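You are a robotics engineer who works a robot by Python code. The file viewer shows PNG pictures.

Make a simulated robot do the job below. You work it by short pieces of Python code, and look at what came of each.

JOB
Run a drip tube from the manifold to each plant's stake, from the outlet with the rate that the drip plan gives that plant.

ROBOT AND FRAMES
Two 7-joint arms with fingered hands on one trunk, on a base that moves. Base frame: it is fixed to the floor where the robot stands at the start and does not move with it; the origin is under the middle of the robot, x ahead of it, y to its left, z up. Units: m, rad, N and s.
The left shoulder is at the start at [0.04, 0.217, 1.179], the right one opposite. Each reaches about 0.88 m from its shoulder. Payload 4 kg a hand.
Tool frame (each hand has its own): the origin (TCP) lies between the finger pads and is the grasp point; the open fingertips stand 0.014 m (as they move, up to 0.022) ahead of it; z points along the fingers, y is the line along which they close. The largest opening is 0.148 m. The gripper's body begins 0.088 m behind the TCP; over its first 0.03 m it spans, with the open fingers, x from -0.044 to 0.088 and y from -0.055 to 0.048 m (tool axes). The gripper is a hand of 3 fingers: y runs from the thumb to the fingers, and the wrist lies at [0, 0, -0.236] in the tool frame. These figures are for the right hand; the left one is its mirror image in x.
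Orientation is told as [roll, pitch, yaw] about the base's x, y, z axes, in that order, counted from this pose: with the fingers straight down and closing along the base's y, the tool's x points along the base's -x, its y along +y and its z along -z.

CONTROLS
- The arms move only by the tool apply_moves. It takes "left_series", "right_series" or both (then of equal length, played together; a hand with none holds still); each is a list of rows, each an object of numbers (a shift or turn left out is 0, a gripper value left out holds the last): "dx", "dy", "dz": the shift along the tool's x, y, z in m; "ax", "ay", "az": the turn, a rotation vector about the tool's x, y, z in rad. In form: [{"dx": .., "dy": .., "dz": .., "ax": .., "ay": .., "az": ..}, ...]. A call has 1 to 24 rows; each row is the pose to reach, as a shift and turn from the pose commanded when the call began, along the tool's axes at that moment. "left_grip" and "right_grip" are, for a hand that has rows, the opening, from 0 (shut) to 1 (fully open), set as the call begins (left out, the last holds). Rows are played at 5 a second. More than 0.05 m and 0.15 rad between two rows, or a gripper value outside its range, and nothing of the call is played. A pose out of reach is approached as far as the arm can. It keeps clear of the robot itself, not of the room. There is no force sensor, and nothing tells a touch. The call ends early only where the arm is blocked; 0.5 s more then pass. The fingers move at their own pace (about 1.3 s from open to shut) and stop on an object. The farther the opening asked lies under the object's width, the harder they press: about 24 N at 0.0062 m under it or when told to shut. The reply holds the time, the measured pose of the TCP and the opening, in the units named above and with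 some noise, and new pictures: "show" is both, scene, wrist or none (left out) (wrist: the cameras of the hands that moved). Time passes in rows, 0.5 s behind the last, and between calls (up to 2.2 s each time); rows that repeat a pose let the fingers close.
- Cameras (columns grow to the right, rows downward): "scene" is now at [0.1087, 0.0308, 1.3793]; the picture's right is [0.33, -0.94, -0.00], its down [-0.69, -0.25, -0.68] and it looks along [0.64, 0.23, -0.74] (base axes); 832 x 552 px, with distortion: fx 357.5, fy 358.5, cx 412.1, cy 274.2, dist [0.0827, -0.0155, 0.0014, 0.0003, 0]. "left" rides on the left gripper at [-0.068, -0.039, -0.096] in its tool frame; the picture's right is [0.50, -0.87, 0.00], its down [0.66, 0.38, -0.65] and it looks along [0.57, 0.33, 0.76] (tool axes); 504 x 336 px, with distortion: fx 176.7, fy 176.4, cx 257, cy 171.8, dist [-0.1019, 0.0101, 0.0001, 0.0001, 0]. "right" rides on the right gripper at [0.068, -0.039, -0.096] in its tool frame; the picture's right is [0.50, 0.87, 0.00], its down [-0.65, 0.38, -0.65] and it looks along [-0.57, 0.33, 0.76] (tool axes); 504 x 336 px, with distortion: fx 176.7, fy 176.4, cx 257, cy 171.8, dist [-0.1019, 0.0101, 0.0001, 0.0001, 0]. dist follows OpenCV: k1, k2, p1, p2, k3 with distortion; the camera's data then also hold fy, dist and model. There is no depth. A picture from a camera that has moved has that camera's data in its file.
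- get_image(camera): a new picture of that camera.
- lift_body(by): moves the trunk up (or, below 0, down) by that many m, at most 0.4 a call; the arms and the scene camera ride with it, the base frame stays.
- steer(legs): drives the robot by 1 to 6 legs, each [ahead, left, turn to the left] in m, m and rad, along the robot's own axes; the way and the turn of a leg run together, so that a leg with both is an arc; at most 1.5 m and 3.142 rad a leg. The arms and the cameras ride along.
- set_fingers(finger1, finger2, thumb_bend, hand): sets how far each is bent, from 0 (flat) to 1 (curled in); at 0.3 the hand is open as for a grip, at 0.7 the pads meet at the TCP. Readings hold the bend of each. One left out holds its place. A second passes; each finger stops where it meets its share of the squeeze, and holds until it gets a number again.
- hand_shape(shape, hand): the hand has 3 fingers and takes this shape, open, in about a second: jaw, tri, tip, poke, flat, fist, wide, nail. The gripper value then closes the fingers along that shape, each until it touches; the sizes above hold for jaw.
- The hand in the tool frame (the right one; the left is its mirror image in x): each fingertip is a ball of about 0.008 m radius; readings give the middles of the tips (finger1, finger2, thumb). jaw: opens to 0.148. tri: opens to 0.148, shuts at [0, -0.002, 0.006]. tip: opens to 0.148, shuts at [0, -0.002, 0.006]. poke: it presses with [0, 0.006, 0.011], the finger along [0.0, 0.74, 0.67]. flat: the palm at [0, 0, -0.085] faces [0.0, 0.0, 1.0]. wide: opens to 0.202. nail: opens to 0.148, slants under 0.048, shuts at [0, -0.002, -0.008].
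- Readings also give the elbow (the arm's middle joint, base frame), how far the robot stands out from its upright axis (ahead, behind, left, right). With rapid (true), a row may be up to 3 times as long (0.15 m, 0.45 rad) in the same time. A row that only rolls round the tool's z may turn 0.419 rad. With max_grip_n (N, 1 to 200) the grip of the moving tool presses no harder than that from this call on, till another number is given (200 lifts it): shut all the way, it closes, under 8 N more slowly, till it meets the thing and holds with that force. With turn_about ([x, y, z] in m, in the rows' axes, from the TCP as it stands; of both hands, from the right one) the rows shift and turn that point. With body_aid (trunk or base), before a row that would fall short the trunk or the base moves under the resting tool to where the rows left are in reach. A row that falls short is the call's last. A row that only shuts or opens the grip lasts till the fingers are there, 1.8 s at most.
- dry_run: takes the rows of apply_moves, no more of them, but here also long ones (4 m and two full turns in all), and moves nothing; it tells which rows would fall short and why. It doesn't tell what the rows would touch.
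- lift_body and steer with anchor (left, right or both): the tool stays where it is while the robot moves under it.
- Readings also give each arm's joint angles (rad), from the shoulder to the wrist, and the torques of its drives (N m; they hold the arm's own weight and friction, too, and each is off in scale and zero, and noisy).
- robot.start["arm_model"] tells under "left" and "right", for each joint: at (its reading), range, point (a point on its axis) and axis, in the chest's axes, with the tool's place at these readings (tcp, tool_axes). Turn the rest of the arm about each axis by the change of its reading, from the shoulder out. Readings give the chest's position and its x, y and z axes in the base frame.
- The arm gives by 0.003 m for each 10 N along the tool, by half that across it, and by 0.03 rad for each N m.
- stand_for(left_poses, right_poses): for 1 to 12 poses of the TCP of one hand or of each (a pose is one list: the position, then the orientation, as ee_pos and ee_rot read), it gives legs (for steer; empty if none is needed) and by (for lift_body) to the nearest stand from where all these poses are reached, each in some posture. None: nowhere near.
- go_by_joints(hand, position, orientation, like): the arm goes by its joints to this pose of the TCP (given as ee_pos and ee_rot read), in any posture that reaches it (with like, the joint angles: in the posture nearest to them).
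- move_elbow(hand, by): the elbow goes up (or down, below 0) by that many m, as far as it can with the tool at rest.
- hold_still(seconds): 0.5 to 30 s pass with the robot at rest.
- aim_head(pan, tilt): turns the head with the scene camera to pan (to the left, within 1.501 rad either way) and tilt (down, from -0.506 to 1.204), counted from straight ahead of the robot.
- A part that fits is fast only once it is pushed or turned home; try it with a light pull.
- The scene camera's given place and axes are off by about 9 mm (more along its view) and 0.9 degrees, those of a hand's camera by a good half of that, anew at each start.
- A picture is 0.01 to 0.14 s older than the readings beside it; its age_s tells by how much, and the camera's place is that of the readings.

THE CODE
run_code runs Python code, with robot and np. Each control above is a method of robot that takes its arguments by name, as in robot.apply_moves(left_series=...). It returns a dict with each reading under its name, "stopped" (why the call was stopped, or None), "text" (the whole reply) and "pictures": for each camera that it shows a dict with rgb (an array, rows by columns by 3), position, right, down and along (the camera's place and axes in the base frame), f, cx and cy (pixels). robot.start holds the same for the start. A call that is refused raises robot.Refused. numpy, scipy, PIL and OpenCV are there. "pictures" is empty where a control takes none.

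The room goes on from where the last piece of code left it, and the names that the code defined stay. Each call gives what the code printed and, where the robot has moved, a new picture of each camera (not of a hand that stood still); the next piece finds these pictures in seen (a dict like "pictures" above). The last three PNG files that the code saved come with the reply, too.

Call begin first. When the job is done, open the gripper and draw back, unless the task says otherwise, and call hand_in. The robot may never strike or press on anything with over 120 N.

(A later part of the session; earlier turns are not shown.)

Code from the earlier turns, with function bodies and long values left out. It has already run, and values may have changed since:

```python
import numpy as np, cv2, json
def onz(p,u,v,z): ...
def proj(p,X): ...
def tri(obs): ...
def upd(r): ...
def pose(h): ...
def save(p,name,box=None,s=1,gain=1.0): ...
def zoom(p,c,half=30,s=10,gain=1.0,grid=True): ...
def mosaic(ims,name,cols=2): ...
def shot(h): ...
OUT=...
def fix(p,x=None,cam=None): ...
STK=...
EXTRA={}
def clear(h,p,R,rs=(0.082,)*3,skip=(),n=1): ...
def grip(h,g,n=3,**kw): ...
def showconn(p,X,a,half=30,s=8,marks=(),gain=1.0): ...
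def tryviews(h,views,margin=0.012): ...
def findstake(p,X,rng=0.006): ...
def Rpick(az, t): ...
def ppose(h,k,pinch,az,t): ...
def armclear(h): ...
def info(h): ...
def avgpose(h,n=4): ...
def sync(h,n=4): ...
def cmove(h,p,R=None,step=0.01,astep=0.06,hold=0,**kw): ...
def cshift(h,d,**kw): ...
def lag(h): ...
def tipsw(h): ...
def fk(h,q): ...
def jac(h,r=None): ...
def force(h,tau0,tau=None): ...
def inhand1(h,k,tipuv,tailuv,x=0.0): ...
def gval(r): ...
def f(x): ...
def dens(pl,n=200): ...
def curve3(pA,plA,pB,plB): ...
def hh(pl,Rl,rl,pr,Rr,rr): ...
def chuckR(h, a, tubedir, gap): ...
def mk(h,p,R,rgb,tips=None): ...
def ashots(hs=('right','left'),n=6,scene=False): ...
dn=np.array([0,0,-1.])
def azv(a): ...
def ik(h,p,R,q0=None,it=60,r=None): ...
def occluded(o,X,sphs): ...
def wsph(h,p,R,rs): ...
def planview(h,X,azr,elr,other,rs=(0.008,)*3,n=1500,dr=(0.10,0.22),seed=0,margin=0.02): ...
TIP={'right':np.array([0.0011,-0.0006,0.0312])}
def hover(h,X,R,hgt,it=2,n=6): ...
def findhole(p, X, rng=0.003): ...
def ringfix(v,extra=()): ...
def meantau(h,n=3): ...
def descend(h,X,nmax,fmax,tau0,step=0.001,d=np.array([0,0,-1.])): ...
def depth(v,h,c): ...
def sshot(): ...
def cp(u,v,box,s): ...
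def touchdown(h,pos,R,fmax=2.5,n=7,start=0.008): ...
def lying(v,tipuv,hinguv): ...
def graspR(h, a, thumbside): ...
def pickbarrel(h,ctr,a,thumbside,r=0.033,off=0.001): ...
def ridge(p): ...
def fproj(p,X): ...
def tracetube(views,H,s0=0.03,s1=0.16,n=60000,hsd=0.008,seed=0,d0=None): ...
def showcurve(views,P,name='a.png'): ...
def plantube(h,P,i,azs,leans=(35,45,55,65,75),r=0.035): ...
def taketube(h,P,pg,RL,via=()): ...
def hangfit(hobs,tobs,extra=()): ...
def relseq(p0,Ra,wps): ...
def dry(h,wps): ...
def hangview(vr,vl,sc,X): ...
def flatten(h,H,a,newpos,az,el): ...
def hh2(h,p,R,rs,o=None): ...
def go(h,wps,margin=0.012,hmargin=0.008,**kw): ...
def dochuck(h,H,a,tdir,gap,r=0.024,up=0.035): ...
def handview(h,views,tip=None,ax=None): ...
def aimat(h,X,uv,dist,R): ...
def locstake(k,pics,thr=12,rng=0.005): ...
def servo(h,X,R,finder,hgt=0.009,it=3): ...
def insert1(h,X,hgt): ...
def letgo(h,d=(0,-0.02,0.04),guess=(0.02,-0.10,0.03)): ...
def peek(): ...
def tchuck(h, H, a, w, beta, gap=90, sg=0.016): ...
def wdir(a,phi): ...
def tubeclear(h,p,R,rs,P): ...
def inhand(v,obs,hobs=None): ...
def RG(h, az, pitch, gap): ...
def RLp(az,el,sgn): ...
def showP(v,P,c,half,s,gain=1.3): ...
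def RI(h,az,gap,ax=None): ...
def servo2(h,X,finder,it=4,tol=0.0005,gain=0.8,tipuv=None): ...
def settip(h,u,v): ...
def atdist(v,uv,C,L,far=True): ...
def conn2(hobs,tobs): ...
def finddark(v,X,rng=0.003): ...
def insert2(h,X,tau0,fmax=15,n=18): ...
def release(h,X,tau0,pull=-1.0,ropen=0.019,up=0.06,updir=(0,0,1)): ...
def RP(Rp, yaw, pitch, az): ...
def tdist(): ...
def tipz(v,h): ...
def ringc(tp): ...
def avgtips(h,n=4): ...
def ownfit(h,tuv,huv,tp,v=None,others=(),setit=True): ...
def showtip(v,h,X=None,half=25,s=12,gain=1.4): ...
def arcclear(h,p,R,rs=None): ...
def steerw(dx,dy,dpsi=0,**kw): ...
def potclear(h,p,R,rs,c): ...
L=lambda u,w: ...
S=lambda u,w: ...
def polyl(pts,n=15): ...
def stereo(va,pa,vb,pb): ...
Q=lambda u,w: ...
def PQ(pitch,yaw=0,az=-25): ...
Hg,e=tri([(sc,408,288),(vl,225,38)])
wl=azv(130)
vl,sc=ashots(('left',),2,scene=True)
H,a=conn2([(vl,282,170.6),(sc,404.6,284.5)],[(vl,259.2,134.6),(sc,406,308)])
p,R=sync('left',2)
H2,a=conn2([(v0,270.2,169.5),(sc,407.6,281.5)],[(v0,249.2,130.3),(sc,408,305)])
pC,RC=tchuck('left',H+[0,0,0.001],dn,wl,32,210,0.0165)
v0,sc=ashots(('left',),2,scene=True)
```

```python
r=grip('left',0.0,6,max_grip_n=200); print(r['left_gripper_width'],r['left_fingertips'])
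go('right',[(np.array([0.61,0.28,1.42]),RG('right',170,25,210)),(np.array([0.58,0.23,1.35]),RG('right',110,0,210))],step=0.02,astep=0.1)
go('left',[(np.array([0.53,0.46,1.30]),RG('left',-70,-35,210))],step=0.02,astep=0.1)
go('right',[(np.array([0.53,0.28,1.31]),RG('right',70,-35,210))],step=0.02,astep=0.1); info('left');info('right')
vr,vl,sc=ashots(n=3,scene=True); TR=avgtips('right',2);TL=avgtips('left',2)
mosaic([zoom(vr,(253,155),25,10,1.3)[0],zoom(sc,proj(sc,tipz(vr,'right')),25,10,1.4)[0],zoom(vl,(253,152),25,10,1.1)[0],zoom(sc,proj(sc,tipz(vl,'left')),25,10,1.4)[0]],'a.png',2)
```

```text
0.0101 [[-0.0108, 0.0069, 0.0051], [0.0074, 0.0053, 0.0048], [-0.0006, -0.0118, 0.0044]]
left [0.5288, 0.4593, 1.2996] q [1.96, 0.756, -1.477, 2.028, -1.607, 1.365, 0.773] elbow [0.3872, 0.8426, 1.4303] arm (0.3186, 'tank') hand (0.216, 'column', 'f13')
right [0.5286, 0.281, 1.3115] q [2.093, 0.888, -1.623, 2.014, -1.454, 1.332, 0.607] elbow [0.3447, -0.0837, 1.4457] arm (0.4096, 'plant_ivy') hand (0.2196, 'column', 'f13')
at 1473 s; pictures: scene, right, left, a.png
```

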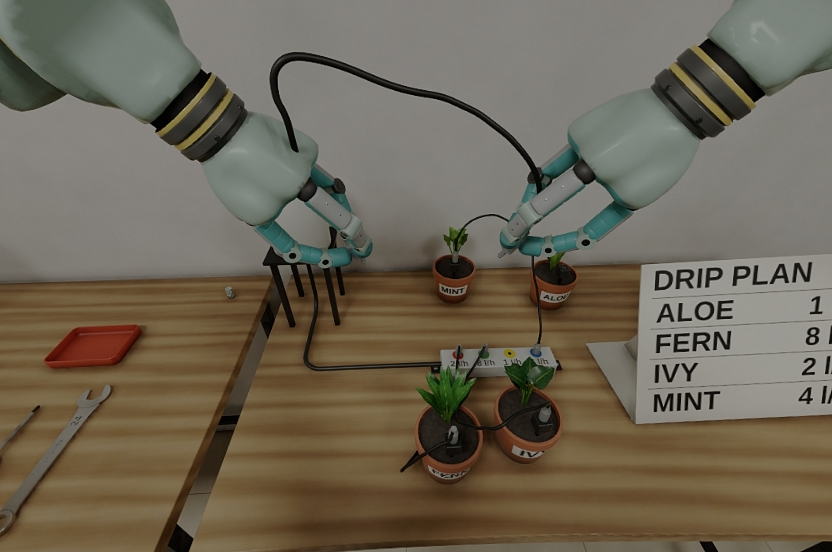

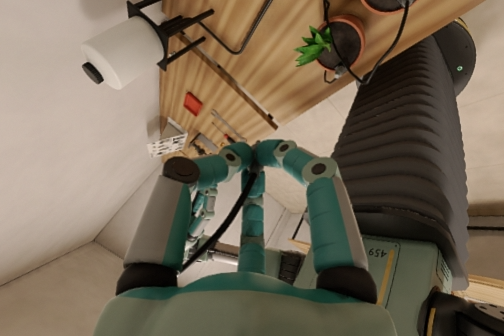

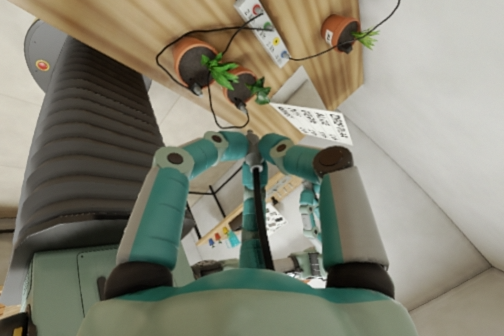

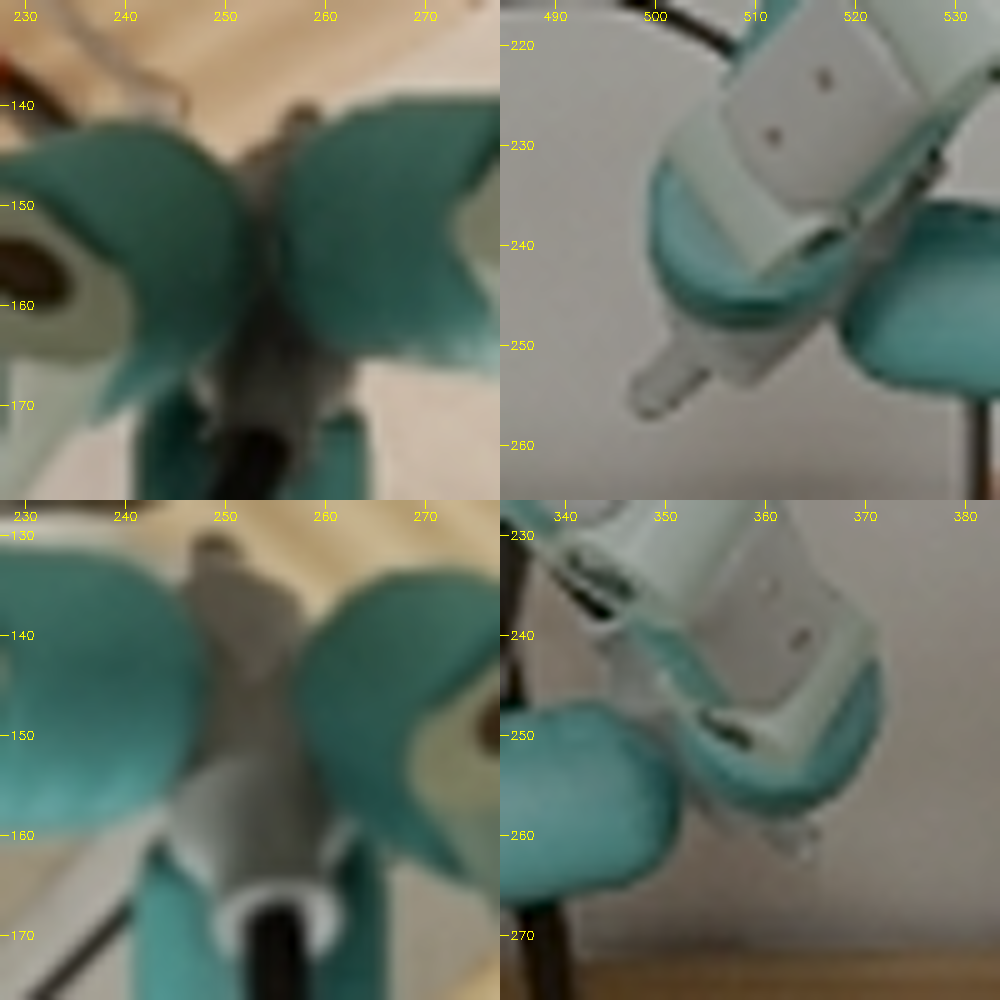

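```python
print(TR,TL)
ownfit('right',(257.7,142),(253,175),TR); ownfit('right',(257.7,142),(253,175),TR,vr,[(sc,498.6,255.8)])
ownfit('left',(248.8,132.2),(255,168.7),TL); ownfit('left',(248.8,132.2),(255,168.7),TL,vl,[(sc,364.3,261.7)])
save(sc,'s0.png',(220,40,400,280),4,1.4)
go('left',[(np.array([0.55,0.50,1.30]),RG('left',-80,10,210))],step=0.02,astep=0.1)
go('right',[(np.array([0.58,0.22,1.20]),RG('right',75,-15,210))],step=0.02,astep=0.1); print(tdist())
vl,sc=ashots(('left',),1,scene=True); save(sc,'s1.png',(220,40,460,320),3,1.4)
```

```text
[[ 0.0097  0.006   0.0044]
 [-0.0126  0.0081  0.0053]
 [ 0.0002 -0.0077  0.0047]] [[-0.0126  0.0055  0.0053]
 [ 0.0086  0.0041  0.0049]
 [-0.0003 -0.0127  0.0053]]
right tip [-0.2  5.  34.7] ax [0.059 0.057 0.997] 4.7 ring [-1.8  3.8  4.8] res [ 0.1  0.   0.3  0.  -0.3 -0.6]
right tip [-0.1  5.1 34.7] ax [0.061 0.059 0.996] 4.9 ring [-1.8  3.8  4.8] res [ 0.3 -0.   0.3  0.1 -0.2 -0.6 -0.4 -0.6]
left tip [-6.3  0.9 31.8] ax [-0.146  0.064  0.987] 9.2 ring [-2.4 -0.8  5.2] res [ 0. -0.  0. -0. -0.  0.]
left tip [-6.3  0.9 31.8] ax [-0.145  0.064  0.987] 9.1 ring [-2.4 -0.8  5.2] res [ 0.   0.   0.   0.  -0.  -0.  -0.1  0.1]
0.3
at 1480 s; pictures: scene, right, left, s0.png, s1.png
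```

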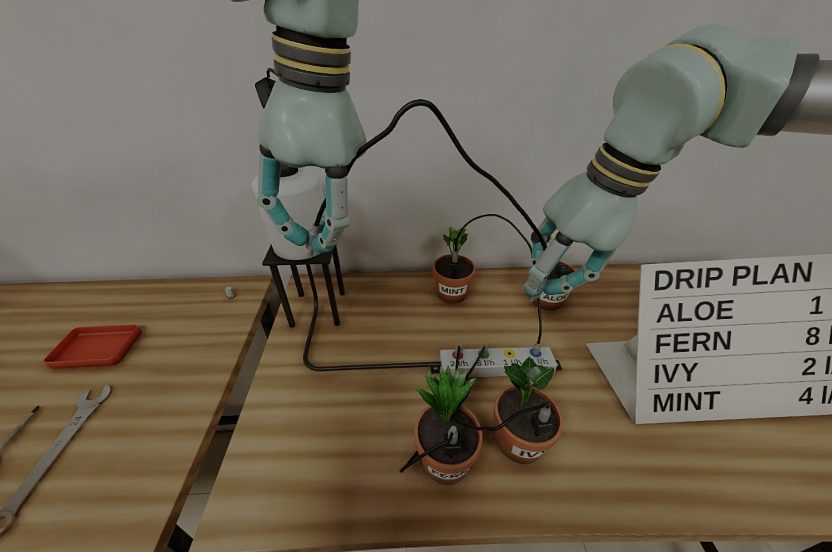

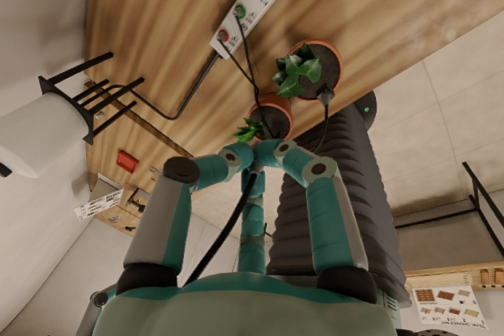

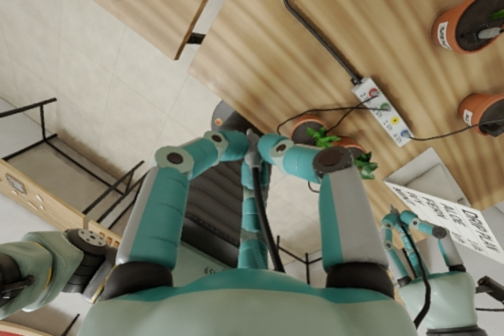

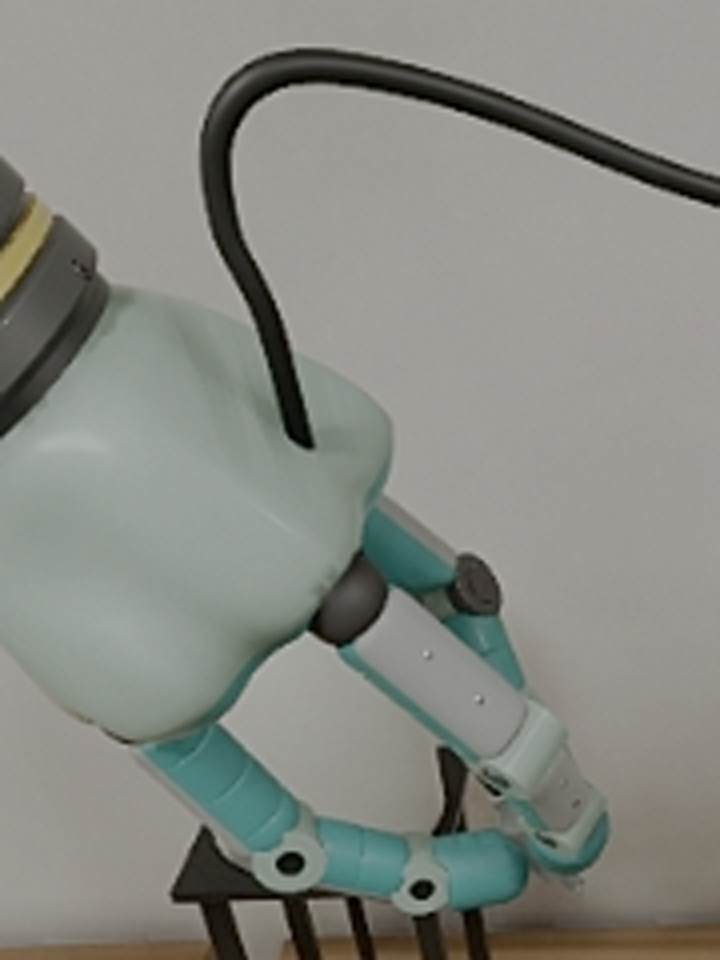

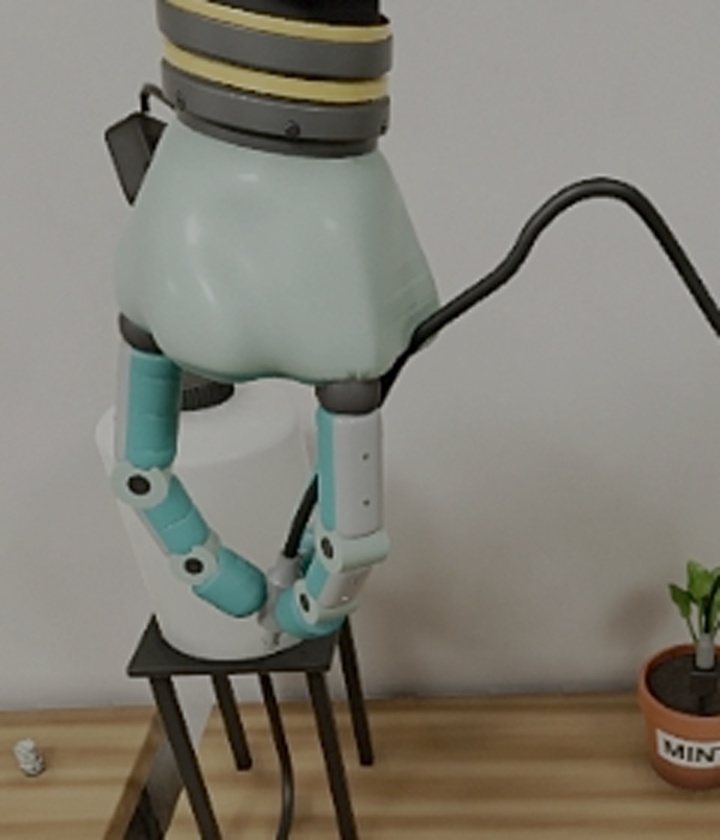

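```python
X=OUT['yellow']; RV=RI('right',60,210); RLc=RG('left',-75,-5,210)
print(clear('right',X-[0,0,0.013]-RV@TIP['right'],RV,(0.019,)*3,skip=('manifold',),n=3),arcclear('right',X-[0,0,0.013]-RV@TIP['right'],RV,(0.019,)*3))
go('left',[(np.array([0.64,0.44,1.19]),RLc)],step=0.02,astep=0.1)
go('right',[(np.array([0.69,0.20,1.09]),RV)],step=0.02,astep=0.1); print(tdist())
go('left',[(np.array([0.69,0.42,1.10]),RLc)],step=0.02,astep=0.1); info('left')
go('right',[(X+[0,0,0.07]-RV@TIP['right'],RV),(X+[0,0,0.018]-RV@TIP['right'],RV)],step=0.012,margin=0.006); info('right'); print(tdist())
v,=ashots(('right',),1); TR=avgtips('right',2); print(TR); mosaic([showtip(v,'right',X,28,12)],'a.png',1)
```

```text
[(0.0109, 'plug_blue', 'f15'), (0.0204, 'plug_green', 'f25'), (0.0418, 'table', 'f19')] (0.0149, 'cam')
0.265
left [0.6896, 0.4183, 1.1004] q [1.738, 0.148, -1.854, 1.098, -1.745, 1.593, 0.164] elbow [0.4843, 0.6383, 1.3695] arm (0.1299, 'tank') hand (0.0835, 'tank', 'cam')
right [0.7091, 0.1831, 0.9379] q [1.496, 0.447, -1.965, 1.07, -1.756, 1.271, 0.243] elbow [0.4602, 0.0447, 1.2818] arm (0.098, 'plant_ivy') hand (0.0277, 'plug_blue', 'f18')
0.287
[[ 0.009   0.0066  0.0051]
 [-0.0126  0.0081  0.0053]
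 [ 0.0002 -0.0077  0.0047]]
at 1492 s; pictures: scene, right, left, a.png
```

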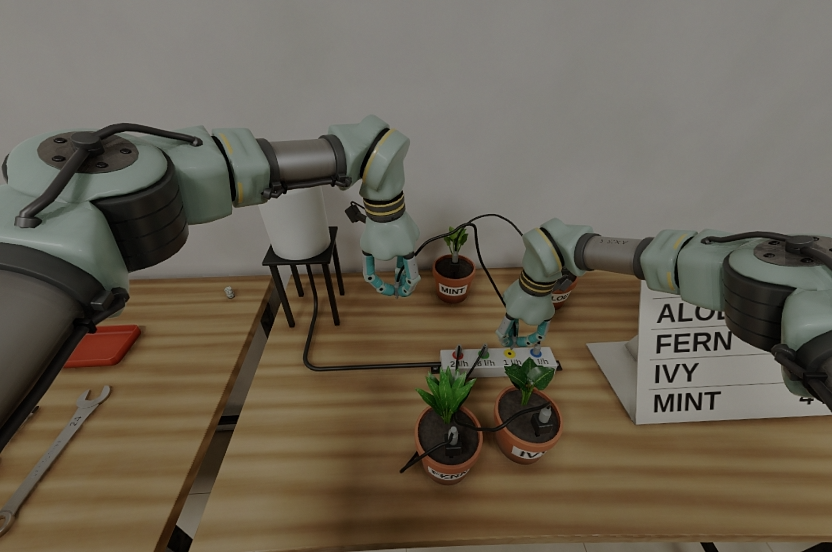

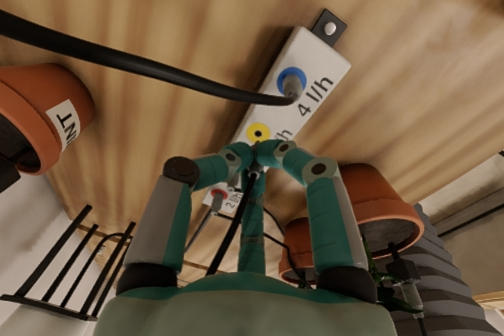

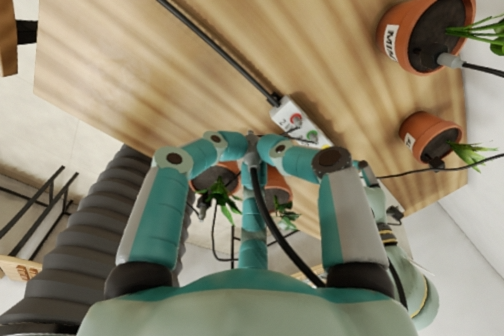

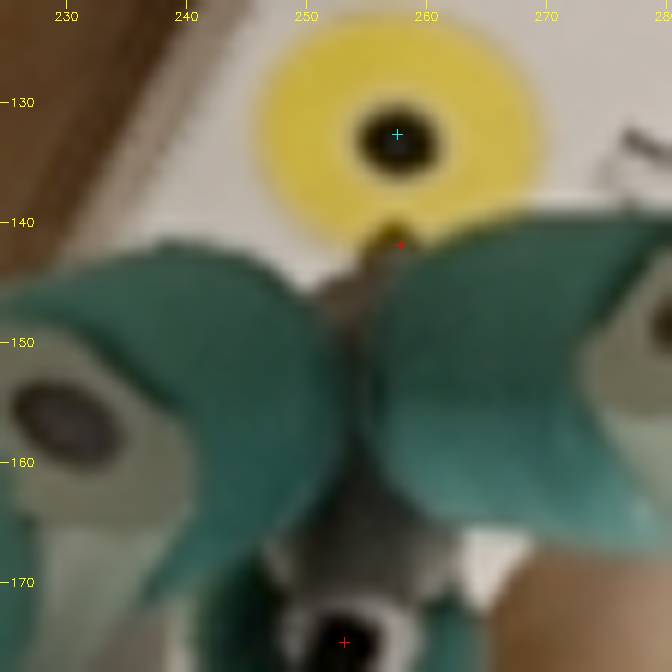

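```python
settip('right',257.3,142.2)
sync('right',2); cmove('right',X+[0,0,0.012]-RV@TIP['right'],RV)
v,im,e=servo2('right',X,lambda v:finddark(v,X),it=5,gain=0.7,tol=0.00055); 
if np.hypot(e[0],e[1])<0.0009:
    tau0=insert1('right',X,e[2])
    p,R=pose('right'); d=(p+R@TIP['right']-X)[2]; print(d)
    if d<-0.0035: insert2('right',X,tau0)
v=fix(shot('right')); mosaic([im,zoom(v,(253,148),20,12,1.6)[0]],'a.png',2)
```

```text
[-0.4854  4.7364 34.5609]
tip-hole mm [-0.42 -0.71 11.73] hole-map [0.1 0.4 0. ]
tip-hole mm [-0.42 -0.71 11.73] hole-map [0.1 0.4 0. ]
tip-hole mm [ 0.56 -0.02 12.79] hole-map [0.6 0.6 0. ]
tip-hole mm [-0.37  0.2  12.85] hole-map [0.5 1.6 0. ]
0 tip [0.3 2.  1.4] cmd 2.0 F [-0.7 -0.4  1.3]
1 tip [-0.1  0.4 -0.4] cmd 1.0 F [-0.1  0.2  0.3]
2 tip [-0.1  0.5 -0.9] cmd 0.0 F [ 0.3 -0.9  1.5]
3 tip [ 0.1  1.8 -0.6] cmd -1.0 F [ 0.4 -1.2  1.7]
4 tip [ 1.3  2.2 -1.5] cmd -2.0 F [ 0.5 -1.1  2.8]
5 tip [ 0.1  0.8 -2.7] cmd -3.0 F [ 1.1 -1.1  3.6]
6 tip [-0.2  1.6 -3.6] cmd -4.0 F [ 0.6 -1.3  2.8]
7 tip [-0.2  1.4 -4.1] cmd -5.0 F [ 1.  -0.7  3.1]
8 tip [ 0.6  1.6 -5.3] cmd -6.0 F [ 0.5 -1.   4.5]
9 tip [ 2.   0.5 -5.6] cmd -7.0 F [ 0.1 -0.4  6. ]
10 tip [ 1.6  0.8 -6. ] cmd -8.0 F [ 1.  -0.7  5.6]
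-0.00598741086386545
0 tip [ 1.   0.9 -6.6] F [ 0.1 -0.3  7.4]
1 tip [ 0.8  1.1 -7. ] F [ 0.8 -0.7  7.4]
2 tip [ 0.1  1.3 -7.6] F [ 1.1 -0.3  8.9]
3 tip [ 1.5  0.4 -9.7] F [ 0.4 -1.1  7.1]
4 tip [  0.2   1.6 -10.6] F [ 1.1 -0.1  7. ]
5 tip [  0.1   1.7 -10.9] F [ 1.9 -1.   7.7]
6 tip [  0.1   1.7 -10.9] F [ 1.5 -1.   7.4]
7 tip [  0.3   0.8 -10.8] F [ 1.4 -1.6 10. ]
8 tip [  0.3   0.6 -10.9] F [ 1.2 -0.8 10.7]
9 tip [  0.5   0.8 -11.1] F [ 0.7 -1.9 13.8]
10 tip [  0.6   0.7 -11.3] F [ 0.2 -1.2 15.2]
at 1526 s; pictures: scene, right, a.png
```

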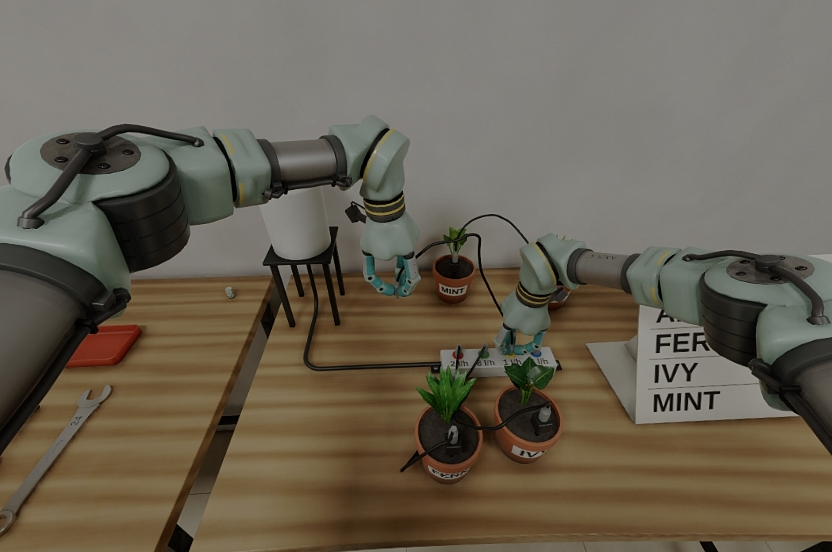

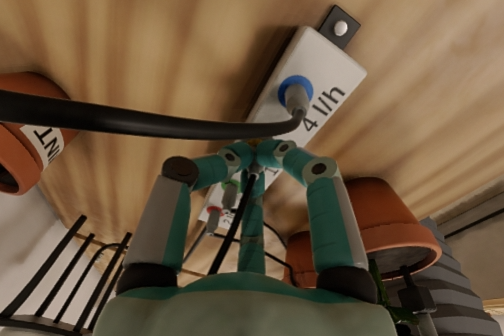

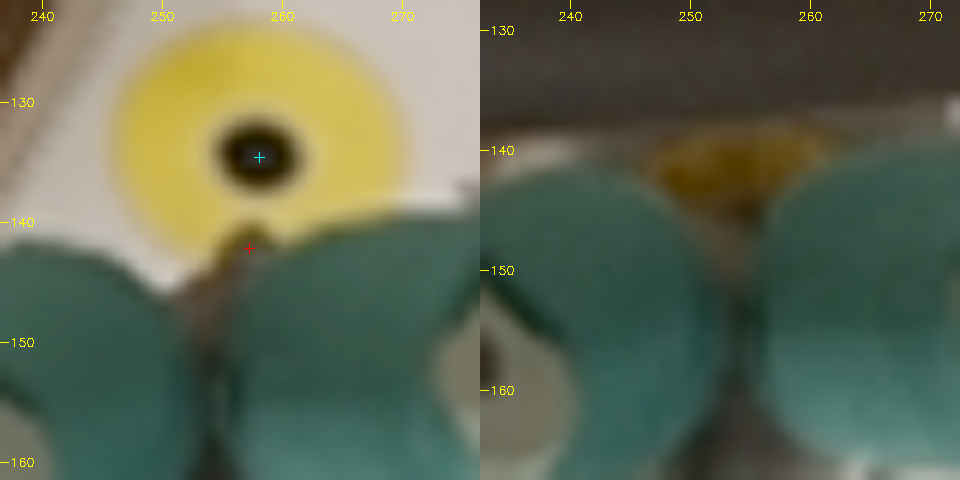

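```python
release('right',X,tau0,pull=-1.5,up=0.06,updir=(-0.05,-0.03,1))
EXTRA['plug_yellow']=(X[:2],0.008,X[2],X[2]+0.04)
```

```text
tip [  0.3   0.6 -10.8] F [ 1.9 -0.8  6.5]
tip [  0.1   0.7 -10.7] F [ 2.2 -0.7  4.9]
tip [ -0.2   0.4 -10.4] F [2.6 0.5 2.8]
tip [ -0.    0.5 -10.4] F [ 1.4 -0.6  3.3]
tip [ -0.    0.5 -11.6] F [ 0.8 -0.6  1.4]
tip [ -0.4   0.5 -11.4] F [ 2.6 -0.6 -2.1]
eased [[0.0114, 0.0059, 0.0055], [-0.0141, 0.0082, 0.0052], [-0.0001, -0.0104, 0.0044]]
open [[0.0164, 0.0094, 0.0053], [-0.0172, 0.0101, 0.0063], [0.0004, -0.0193, 0.006]]
at 1546 s; pictures: scene, right, a.png
```

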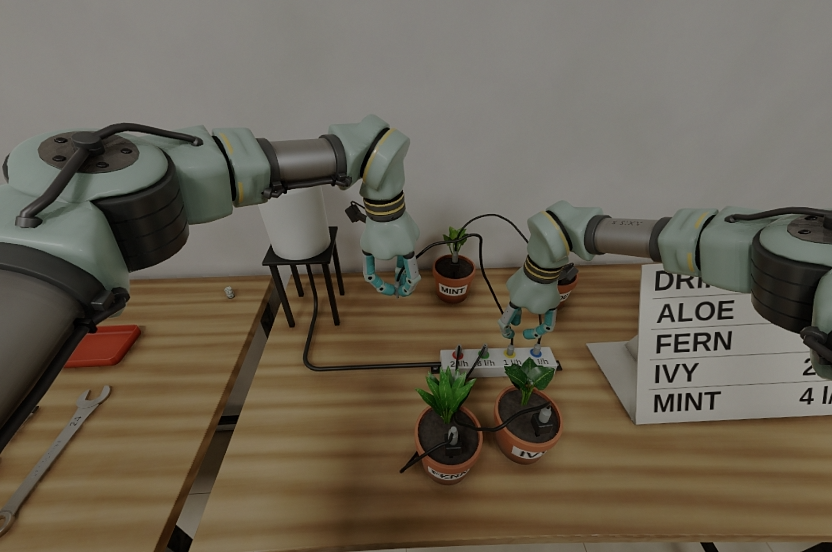

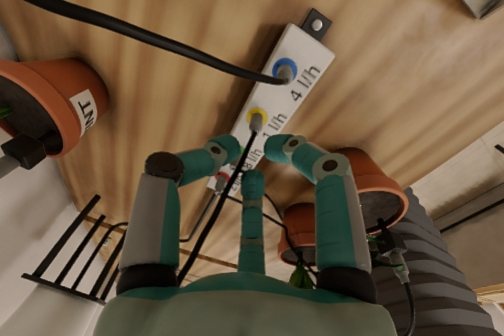

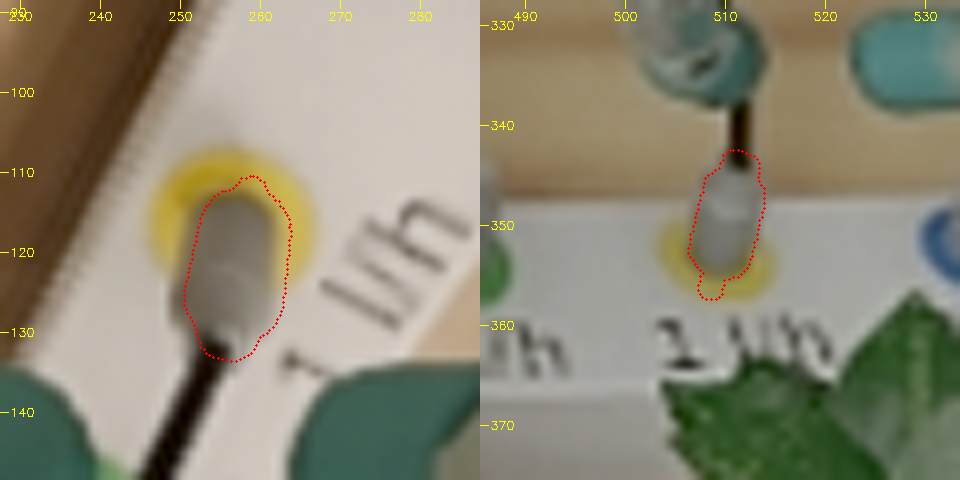

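```python
p,R=pose('right'); go('right',[(p+[-0.02,-0.02,0.04],R),(p+[-0.06,-0.05,0.14],R),(np.array([0.50,0.08,1.36]),RG('right',150,20,210))],step=0.02,margin=0.012); info('right')
go('left',[(np.array([0.68,0.36,1.18]),RG('left',-60,-10,210)),(np.array([0.67,0.29,1.21]),RG('left',-40,-20,210))],step=0.015,astep=0.08); info('left')
steerw(0,-0.39,anchor='left'); steerw(0,0,-0.87,anchor='left'); info('left');info('right')
r=upd(robot.aim_head(pan=0.85,tilt=0.75))
```

```text
right [0.4975, 0.0797, 1.3599] q [2.665, 0.904, -2.079, 2.009, -1.88, 2.035, -1.306] elbow [0.2479, -0.0885, 1.5286] arm (0.4985, 'plant_ivy') hand (0.2528, 'column', 'th3')
left [0.6704, 0.288, 1.2096] q [1.878, 0.012, -1.696, 1.218, -1.847, 1.497, 1.122] elbow [0.4709, 0.5889, 1.4261] arm (0.2678, 'tank') hand (0.1711, 'plant_ivy', 'f19')
None [0.0764, 0.0111, -0.001]
None [0.0812, 0.01, -0.864]
left [0.6685, 0.2959, 1.2084] q [2.018, 2.129, -1.288, 1.939, -2.531, 2.496, 0.016] elbow [0.4149, 0.45, 1.2517] arm (0.1837, 'plant_fern') hand (0.1703, 'plant_fern', 'f19')
right [0.1113, -0.51, 1.36] q [2.658, 0.901, -2.082, 1.997, -1.88, 2.032, -1.311] elbow [-0.1807, -0.4363, 1.5274] arm (0.7291, 'board') hand (0.2481, 'column', 'th3')
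at 1575 s; pictures: scene, right, left
```

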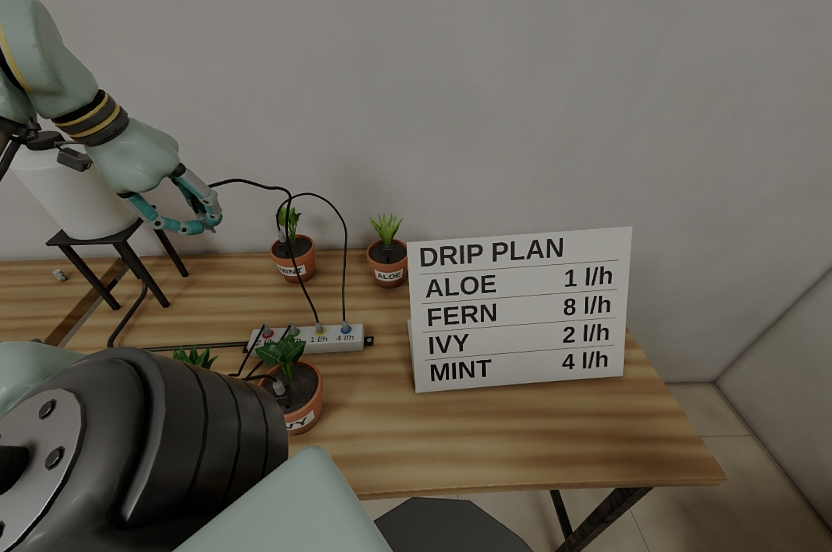

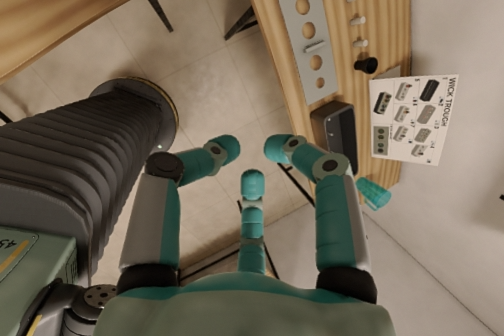

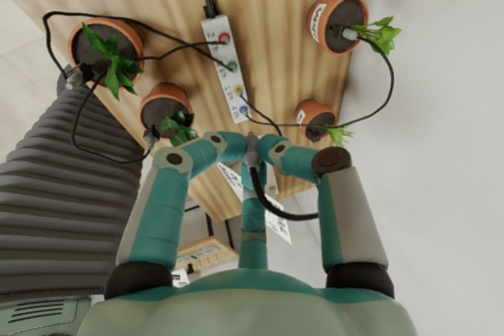

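```python
X=STK['aloe']; RV=RI('left',30,210); print(X,ik('left',X-RV@TIP['left'],RV,q0=[1.7,1.1,-1.9,1,-1.9,1.5,1.5]))
wps=[(np.array([0.67,0.18,1.22]),RG('left',-10,-28,210)),(np.array([0.72,0.07,1.21]),RG('left',25,-25,210)),(np.array([0.81,0.04,1.18]),RG('left',30,-15,210)),(X+[-0.01,0,0.10]-RV@TIP['left'],RV)]
go('left',wps[:2],step=0.015,astep=0.06); sc=sshot(); save(sc,'s0.png',(230,100,470,370),3,1.4)
go('left',wps[2:],step=0.015,astep=0.06); info('left')
vl,sc=ashots(('left',),2,scene=True); save(sc,'s1.png',(230,100,470,370),3,1.4); save(vl,'l.png',(170,20,370,190),4,1.3)
```

```text
[0.8786 0.0396 0.9876] (array([ 1.6234,  1.1232, -1.9328,  1.0485, -1.9769,  1.4899,  1.9428]), np.float64(2.2291328610341795e-05), array([0.63  , 0.188 , 1.3181]))
POSE ERR left [-0.003  -0.0023 -0.    ] 0.008324824669533685
left [0.8672, 0.0361, 1.1199] q [1.658, 1.208, -1.576, 1.197, -2.353, 1.944, 1.782] elbow [0.6235, 0.2136, 1.3331] arm (0.1479, 'wall') hand (0.0743, 'plant_aloe', 'f29')
at 1585 s; pictures: scene, left, s0.png, s1.png, l.png
```

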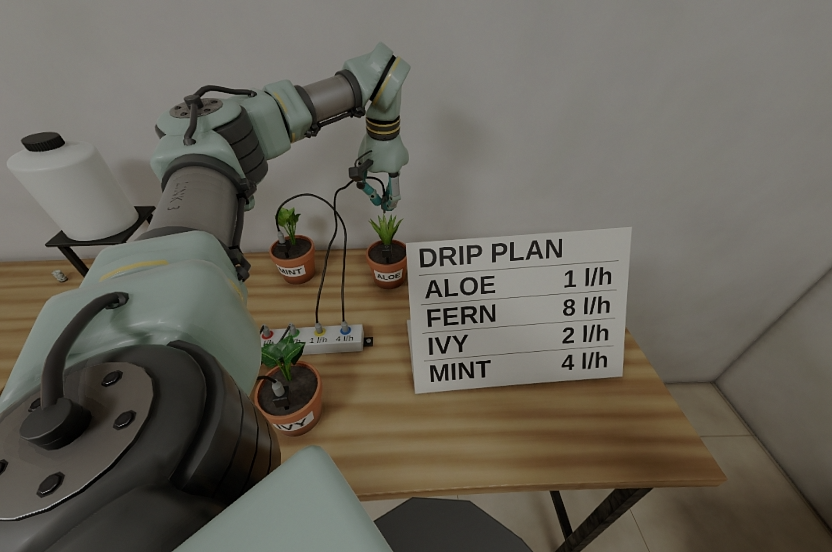

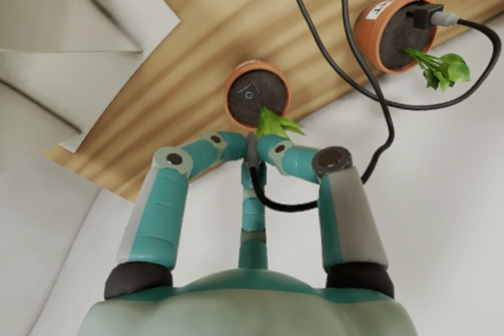

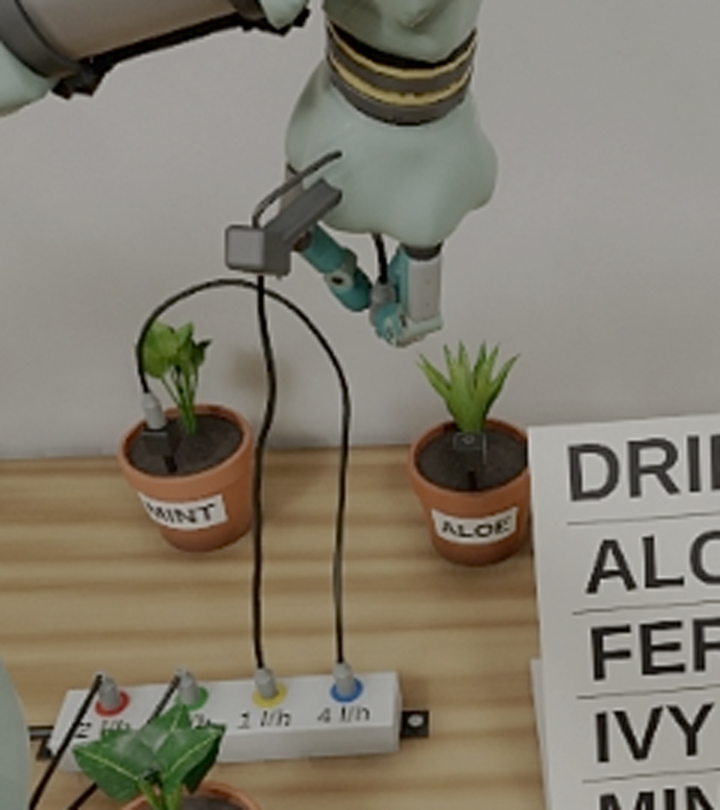

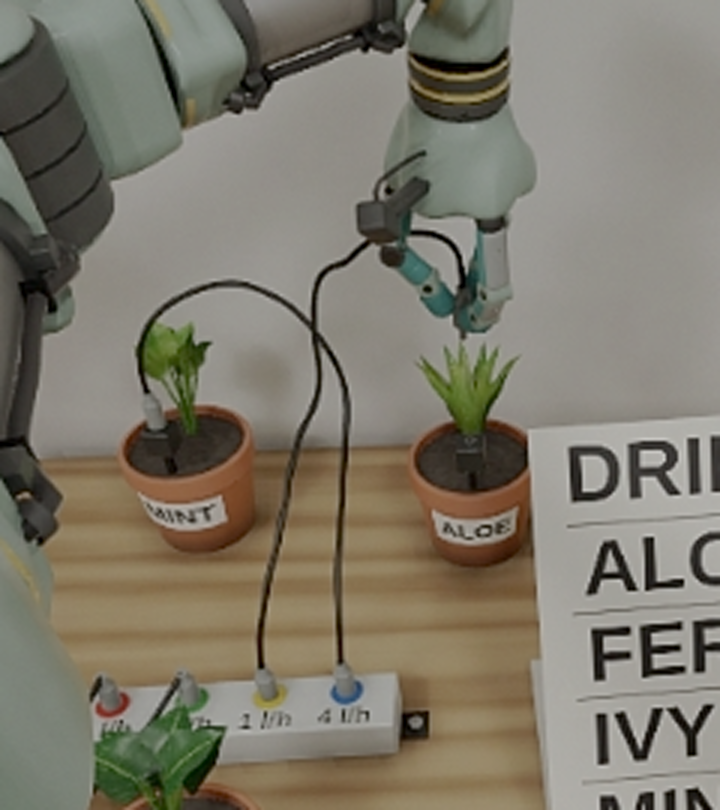

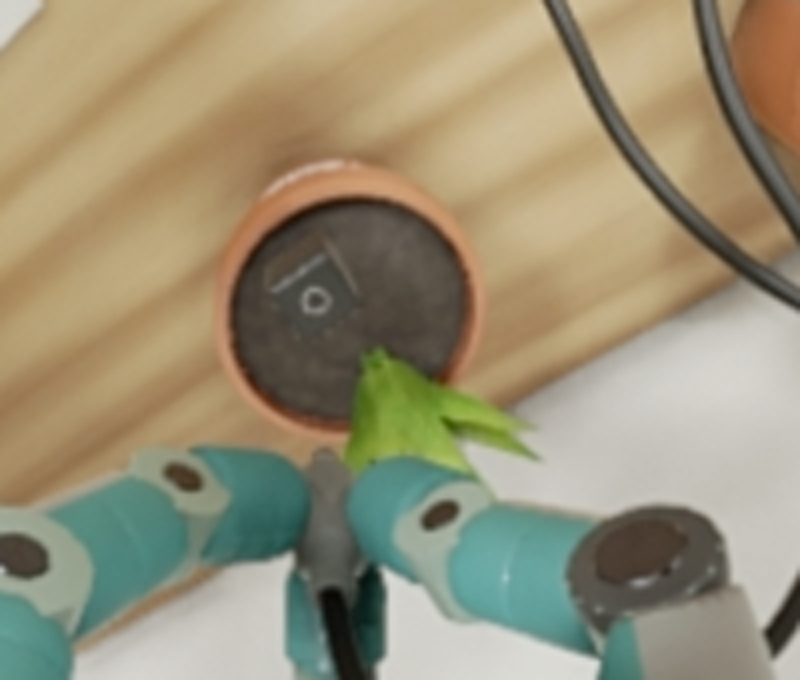

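```python
print(onz(vl,248.5,94.9,0.9872),tri([(vl,248.5,94.9),(sc,*findstake(sc,X,0.006)[0])]))
X=STK['aloe']=onz(vl,248.5,94.9,0.9872); RV=RI('left',20,210)
upd(robot.lift_body(by=-0.04,anchor='left'))
go('left',[(X+[0,0,0.06]-RV@TIP['left'],RV),(X+[0,0,0.018]-RV@TIP['left'],RV)],step=0.012,margin=0.0); info('left')
v,sc=ashots(('left',),2,scene=True); TL=avgtips('left',3); print(TL)
im,(u0,v0,s)=zoom(v,(253,145),30,12,1.3); w=(proj(v,X)-[u0,v0]+.5)*s; cv2.drawMarker(im,(int(w[0]),int(w[1])),(0,255,255),cv2.MARKER_CROSS,10,1)
mosaic([im,zoom(sc,proj(sc,X+[0,0,0.04]),45,8,1.5)[0]],'a.png',2)
```

```text
[0.8777 0.0394 0.9872] (array([0.8783, 0.0391, 0.9859]), [array([-0.1,  0.1]), array([-0.1,  0. ])])
left [0.8769, 0.039, 1.0383] q [1.56, 1.199, -1.58, 1.145, -2.257, 1.78, 1.66] elbow [0.6247, 0.2117, 1.2784] arm (0.1367, 'board') hand (0.0167, 'plant_aloe', 'f28')
[[-0.0122  0.0074  0.0053]
 [ 0.0088  0.0054  0.0058]
 [ 0.0003 -0.0122  0.0046]]
at 1591 s; pictures: scene, right, left, a.png
```

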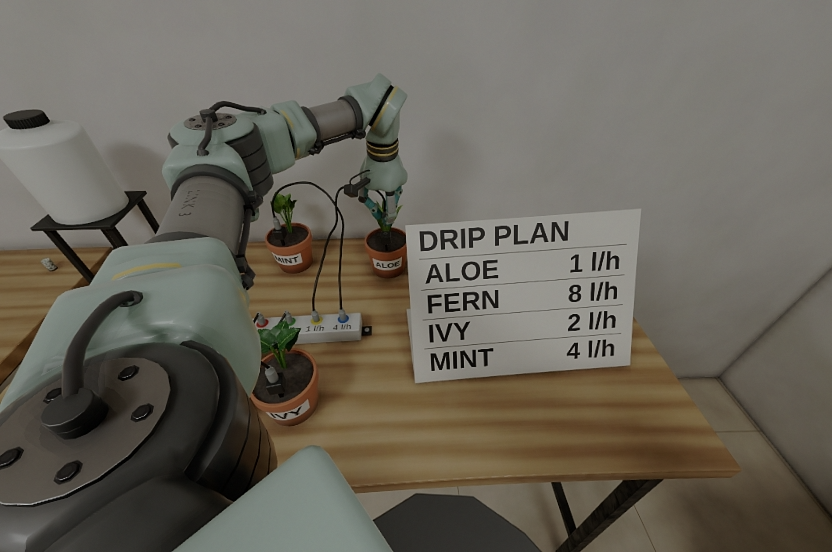

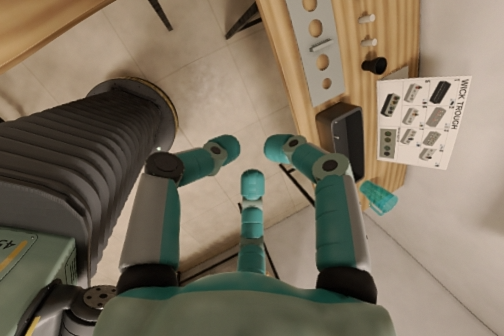

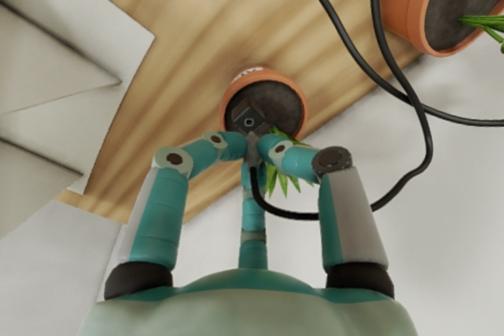

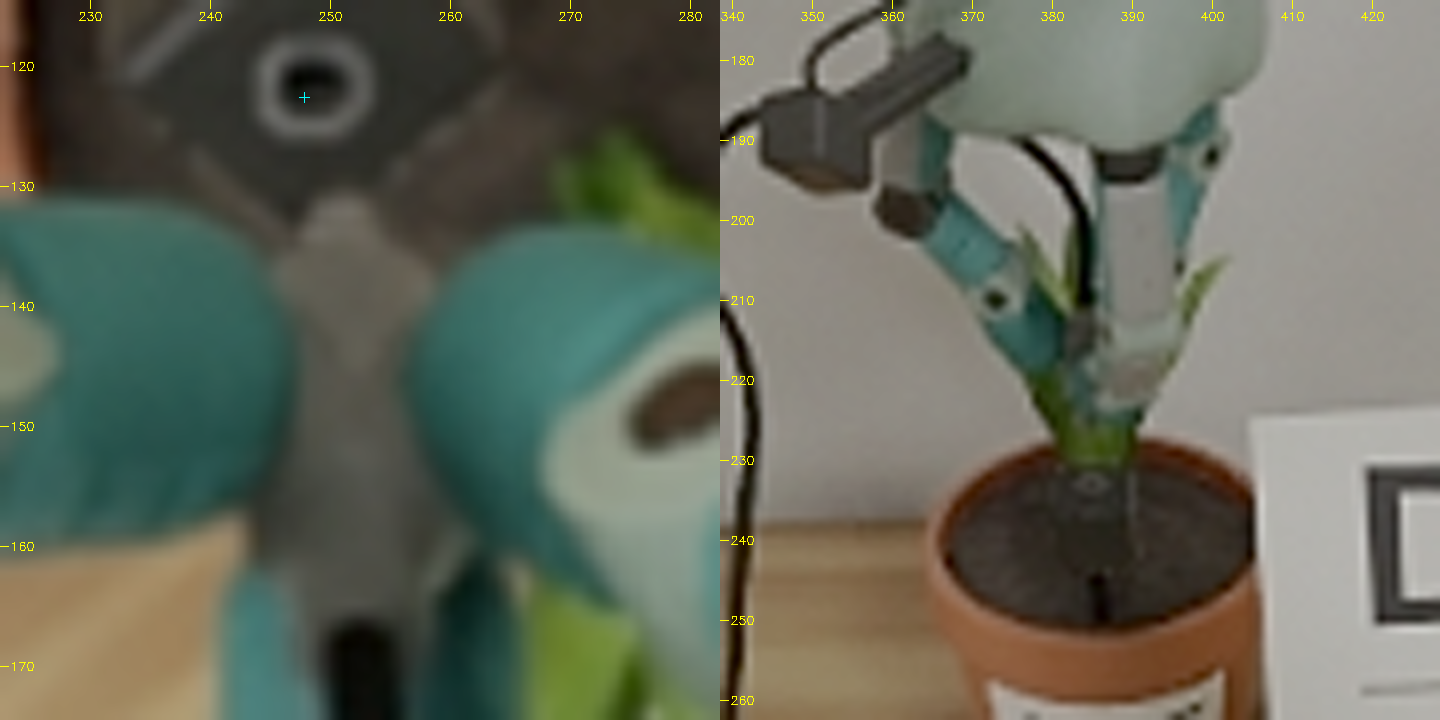

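```python
ownfit('left',(250.7,133.2),(252.7,169.2),TL); RV=RI('left',20,210)
sync('left',2); cmove('left',X+[0,0,0.011]-RV@TIP['left'],RV)
v,im,e=servo2('left',X,lambda v:findstake(v,X,0.004)[0],it=6,gain=0.7,tol=0.00055)
if np.hypot(e[0],e[1])<0.0009:
    tau0=insert1('left',X,e[2])
    p,R=pose('left'); d=(p+R@TIP['left']-X)[2]; print(d)
    if d<-0.0035: insert2('left',X,tau0)
v=fix(shot('left')); sc=sshot(); mosaic([im,zoom(v,(253,143),20,12,1.6)[0],zoom(sc,proj(sc,X),20,12,1.6)[0]],'a.png',3)
```

```text
left tip [-4.7  0.  31.8] ax [-0.093  0.011  0.996] 5.4 ring [-2.3 -0.1  5.2] res [-0.   0.  -0.1  0.   0.1 -0.3]
tip-hole mm [ 0.4  -1.08 10.38] hole-map [-0.2  0.2  0. ]
tip-hole mm [-0.8   0.52 12.21] hole-map [ 0.4 -1.2  0. ]
tip-hole mm [ 0.5   0.19 10.95] hole-map [ 1. -0.  0.]
0 tip [0.9 0.7 3.6] cmd 2.0 F [-0.  -0.1 -0. ]
1 tip [ 0.3 -0.5  0.4] cmd 1.0 F [-0.4  0.4  0.3]
2 tip [ 1.3 -1.2  0.5] cmd 0.0 F [ 0.1 -0.1  0.3]
3 tip [ 1.3 -1.2  0.5] cmd -1.0 F [-0.1  0.   0.1]
4 tip [ 0.9 -0.4 -0.6] cmd -2.0 F [-0.   0.1  0.5]
5 tip [ 0.7  1.9 -1.1] cmd -3.0 F [-0.4  0.5  1.1]
6 tip [ 1.  -0.3 -2.3] cmd -4.0 F [-1.   0.8  2.6]
7 tip [-0.6 -0.4 -4.4] cmd -5.0 F [-0.   0.4  3. ]
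8 tip [ 1.  -0.2 -5.1] cmd -6.0 F [-1.1  0.4  2.4]
9 tip [ 0.7  1.  -5.3] cmd -7.0 F [-1.  -0.2  3.4]
10 tip [ 0.3  0.8 -5.7] cmd -8.0 F [ 0.3 -0.1  3.6]
-0.005680560560084258
0 tip [ 1.  -0.1 -6.4] F [-0.1  0.5  4.7]
1 tip [ 1.  -0.1 -6.5] F [-0.2  0.5  4.7]
2 tip [ 0.1 -0.4 -7.1] F [-0.3 -0.1  5.9]
3 tip [ 0.2 -0.6 -7.5] F [-0.4  0.7  7.3]
4 tip [  0.5   0.1 -10.1] F [-0.7  0.5  6.4]
5 tip [ -0.4   0.7 -10.7] F [-0.7  0.8  6. ]
6 tip [  0.2   0.7 -11.4] F [0.7 0.7 6.2]
7 tip [  0.4   0.6 -11.6] F [0.  1.4 8. ]
8 tip [  0.4   0.4 -11.7] F [0.1 0.8 7.5]
9 tip [  0.4   0.6 -11.9] F [0.1 0.4 8.9]
10 tip [  0.5  -0.3 -12.8] F [ 0.2  0.4 11.6]
11 tip [  0.4  -0.4 -13. ] F [ 0.3  0.6 13.5]
12 tip [  0.5  -0.6 -13.1] F [ 0.6  1.5 15. ]
13 tip [  0.5  -0.6 -13.2] F [ 0.5  1.2 15.3]
at 1624 s; pictures: scene, left, a.png
```

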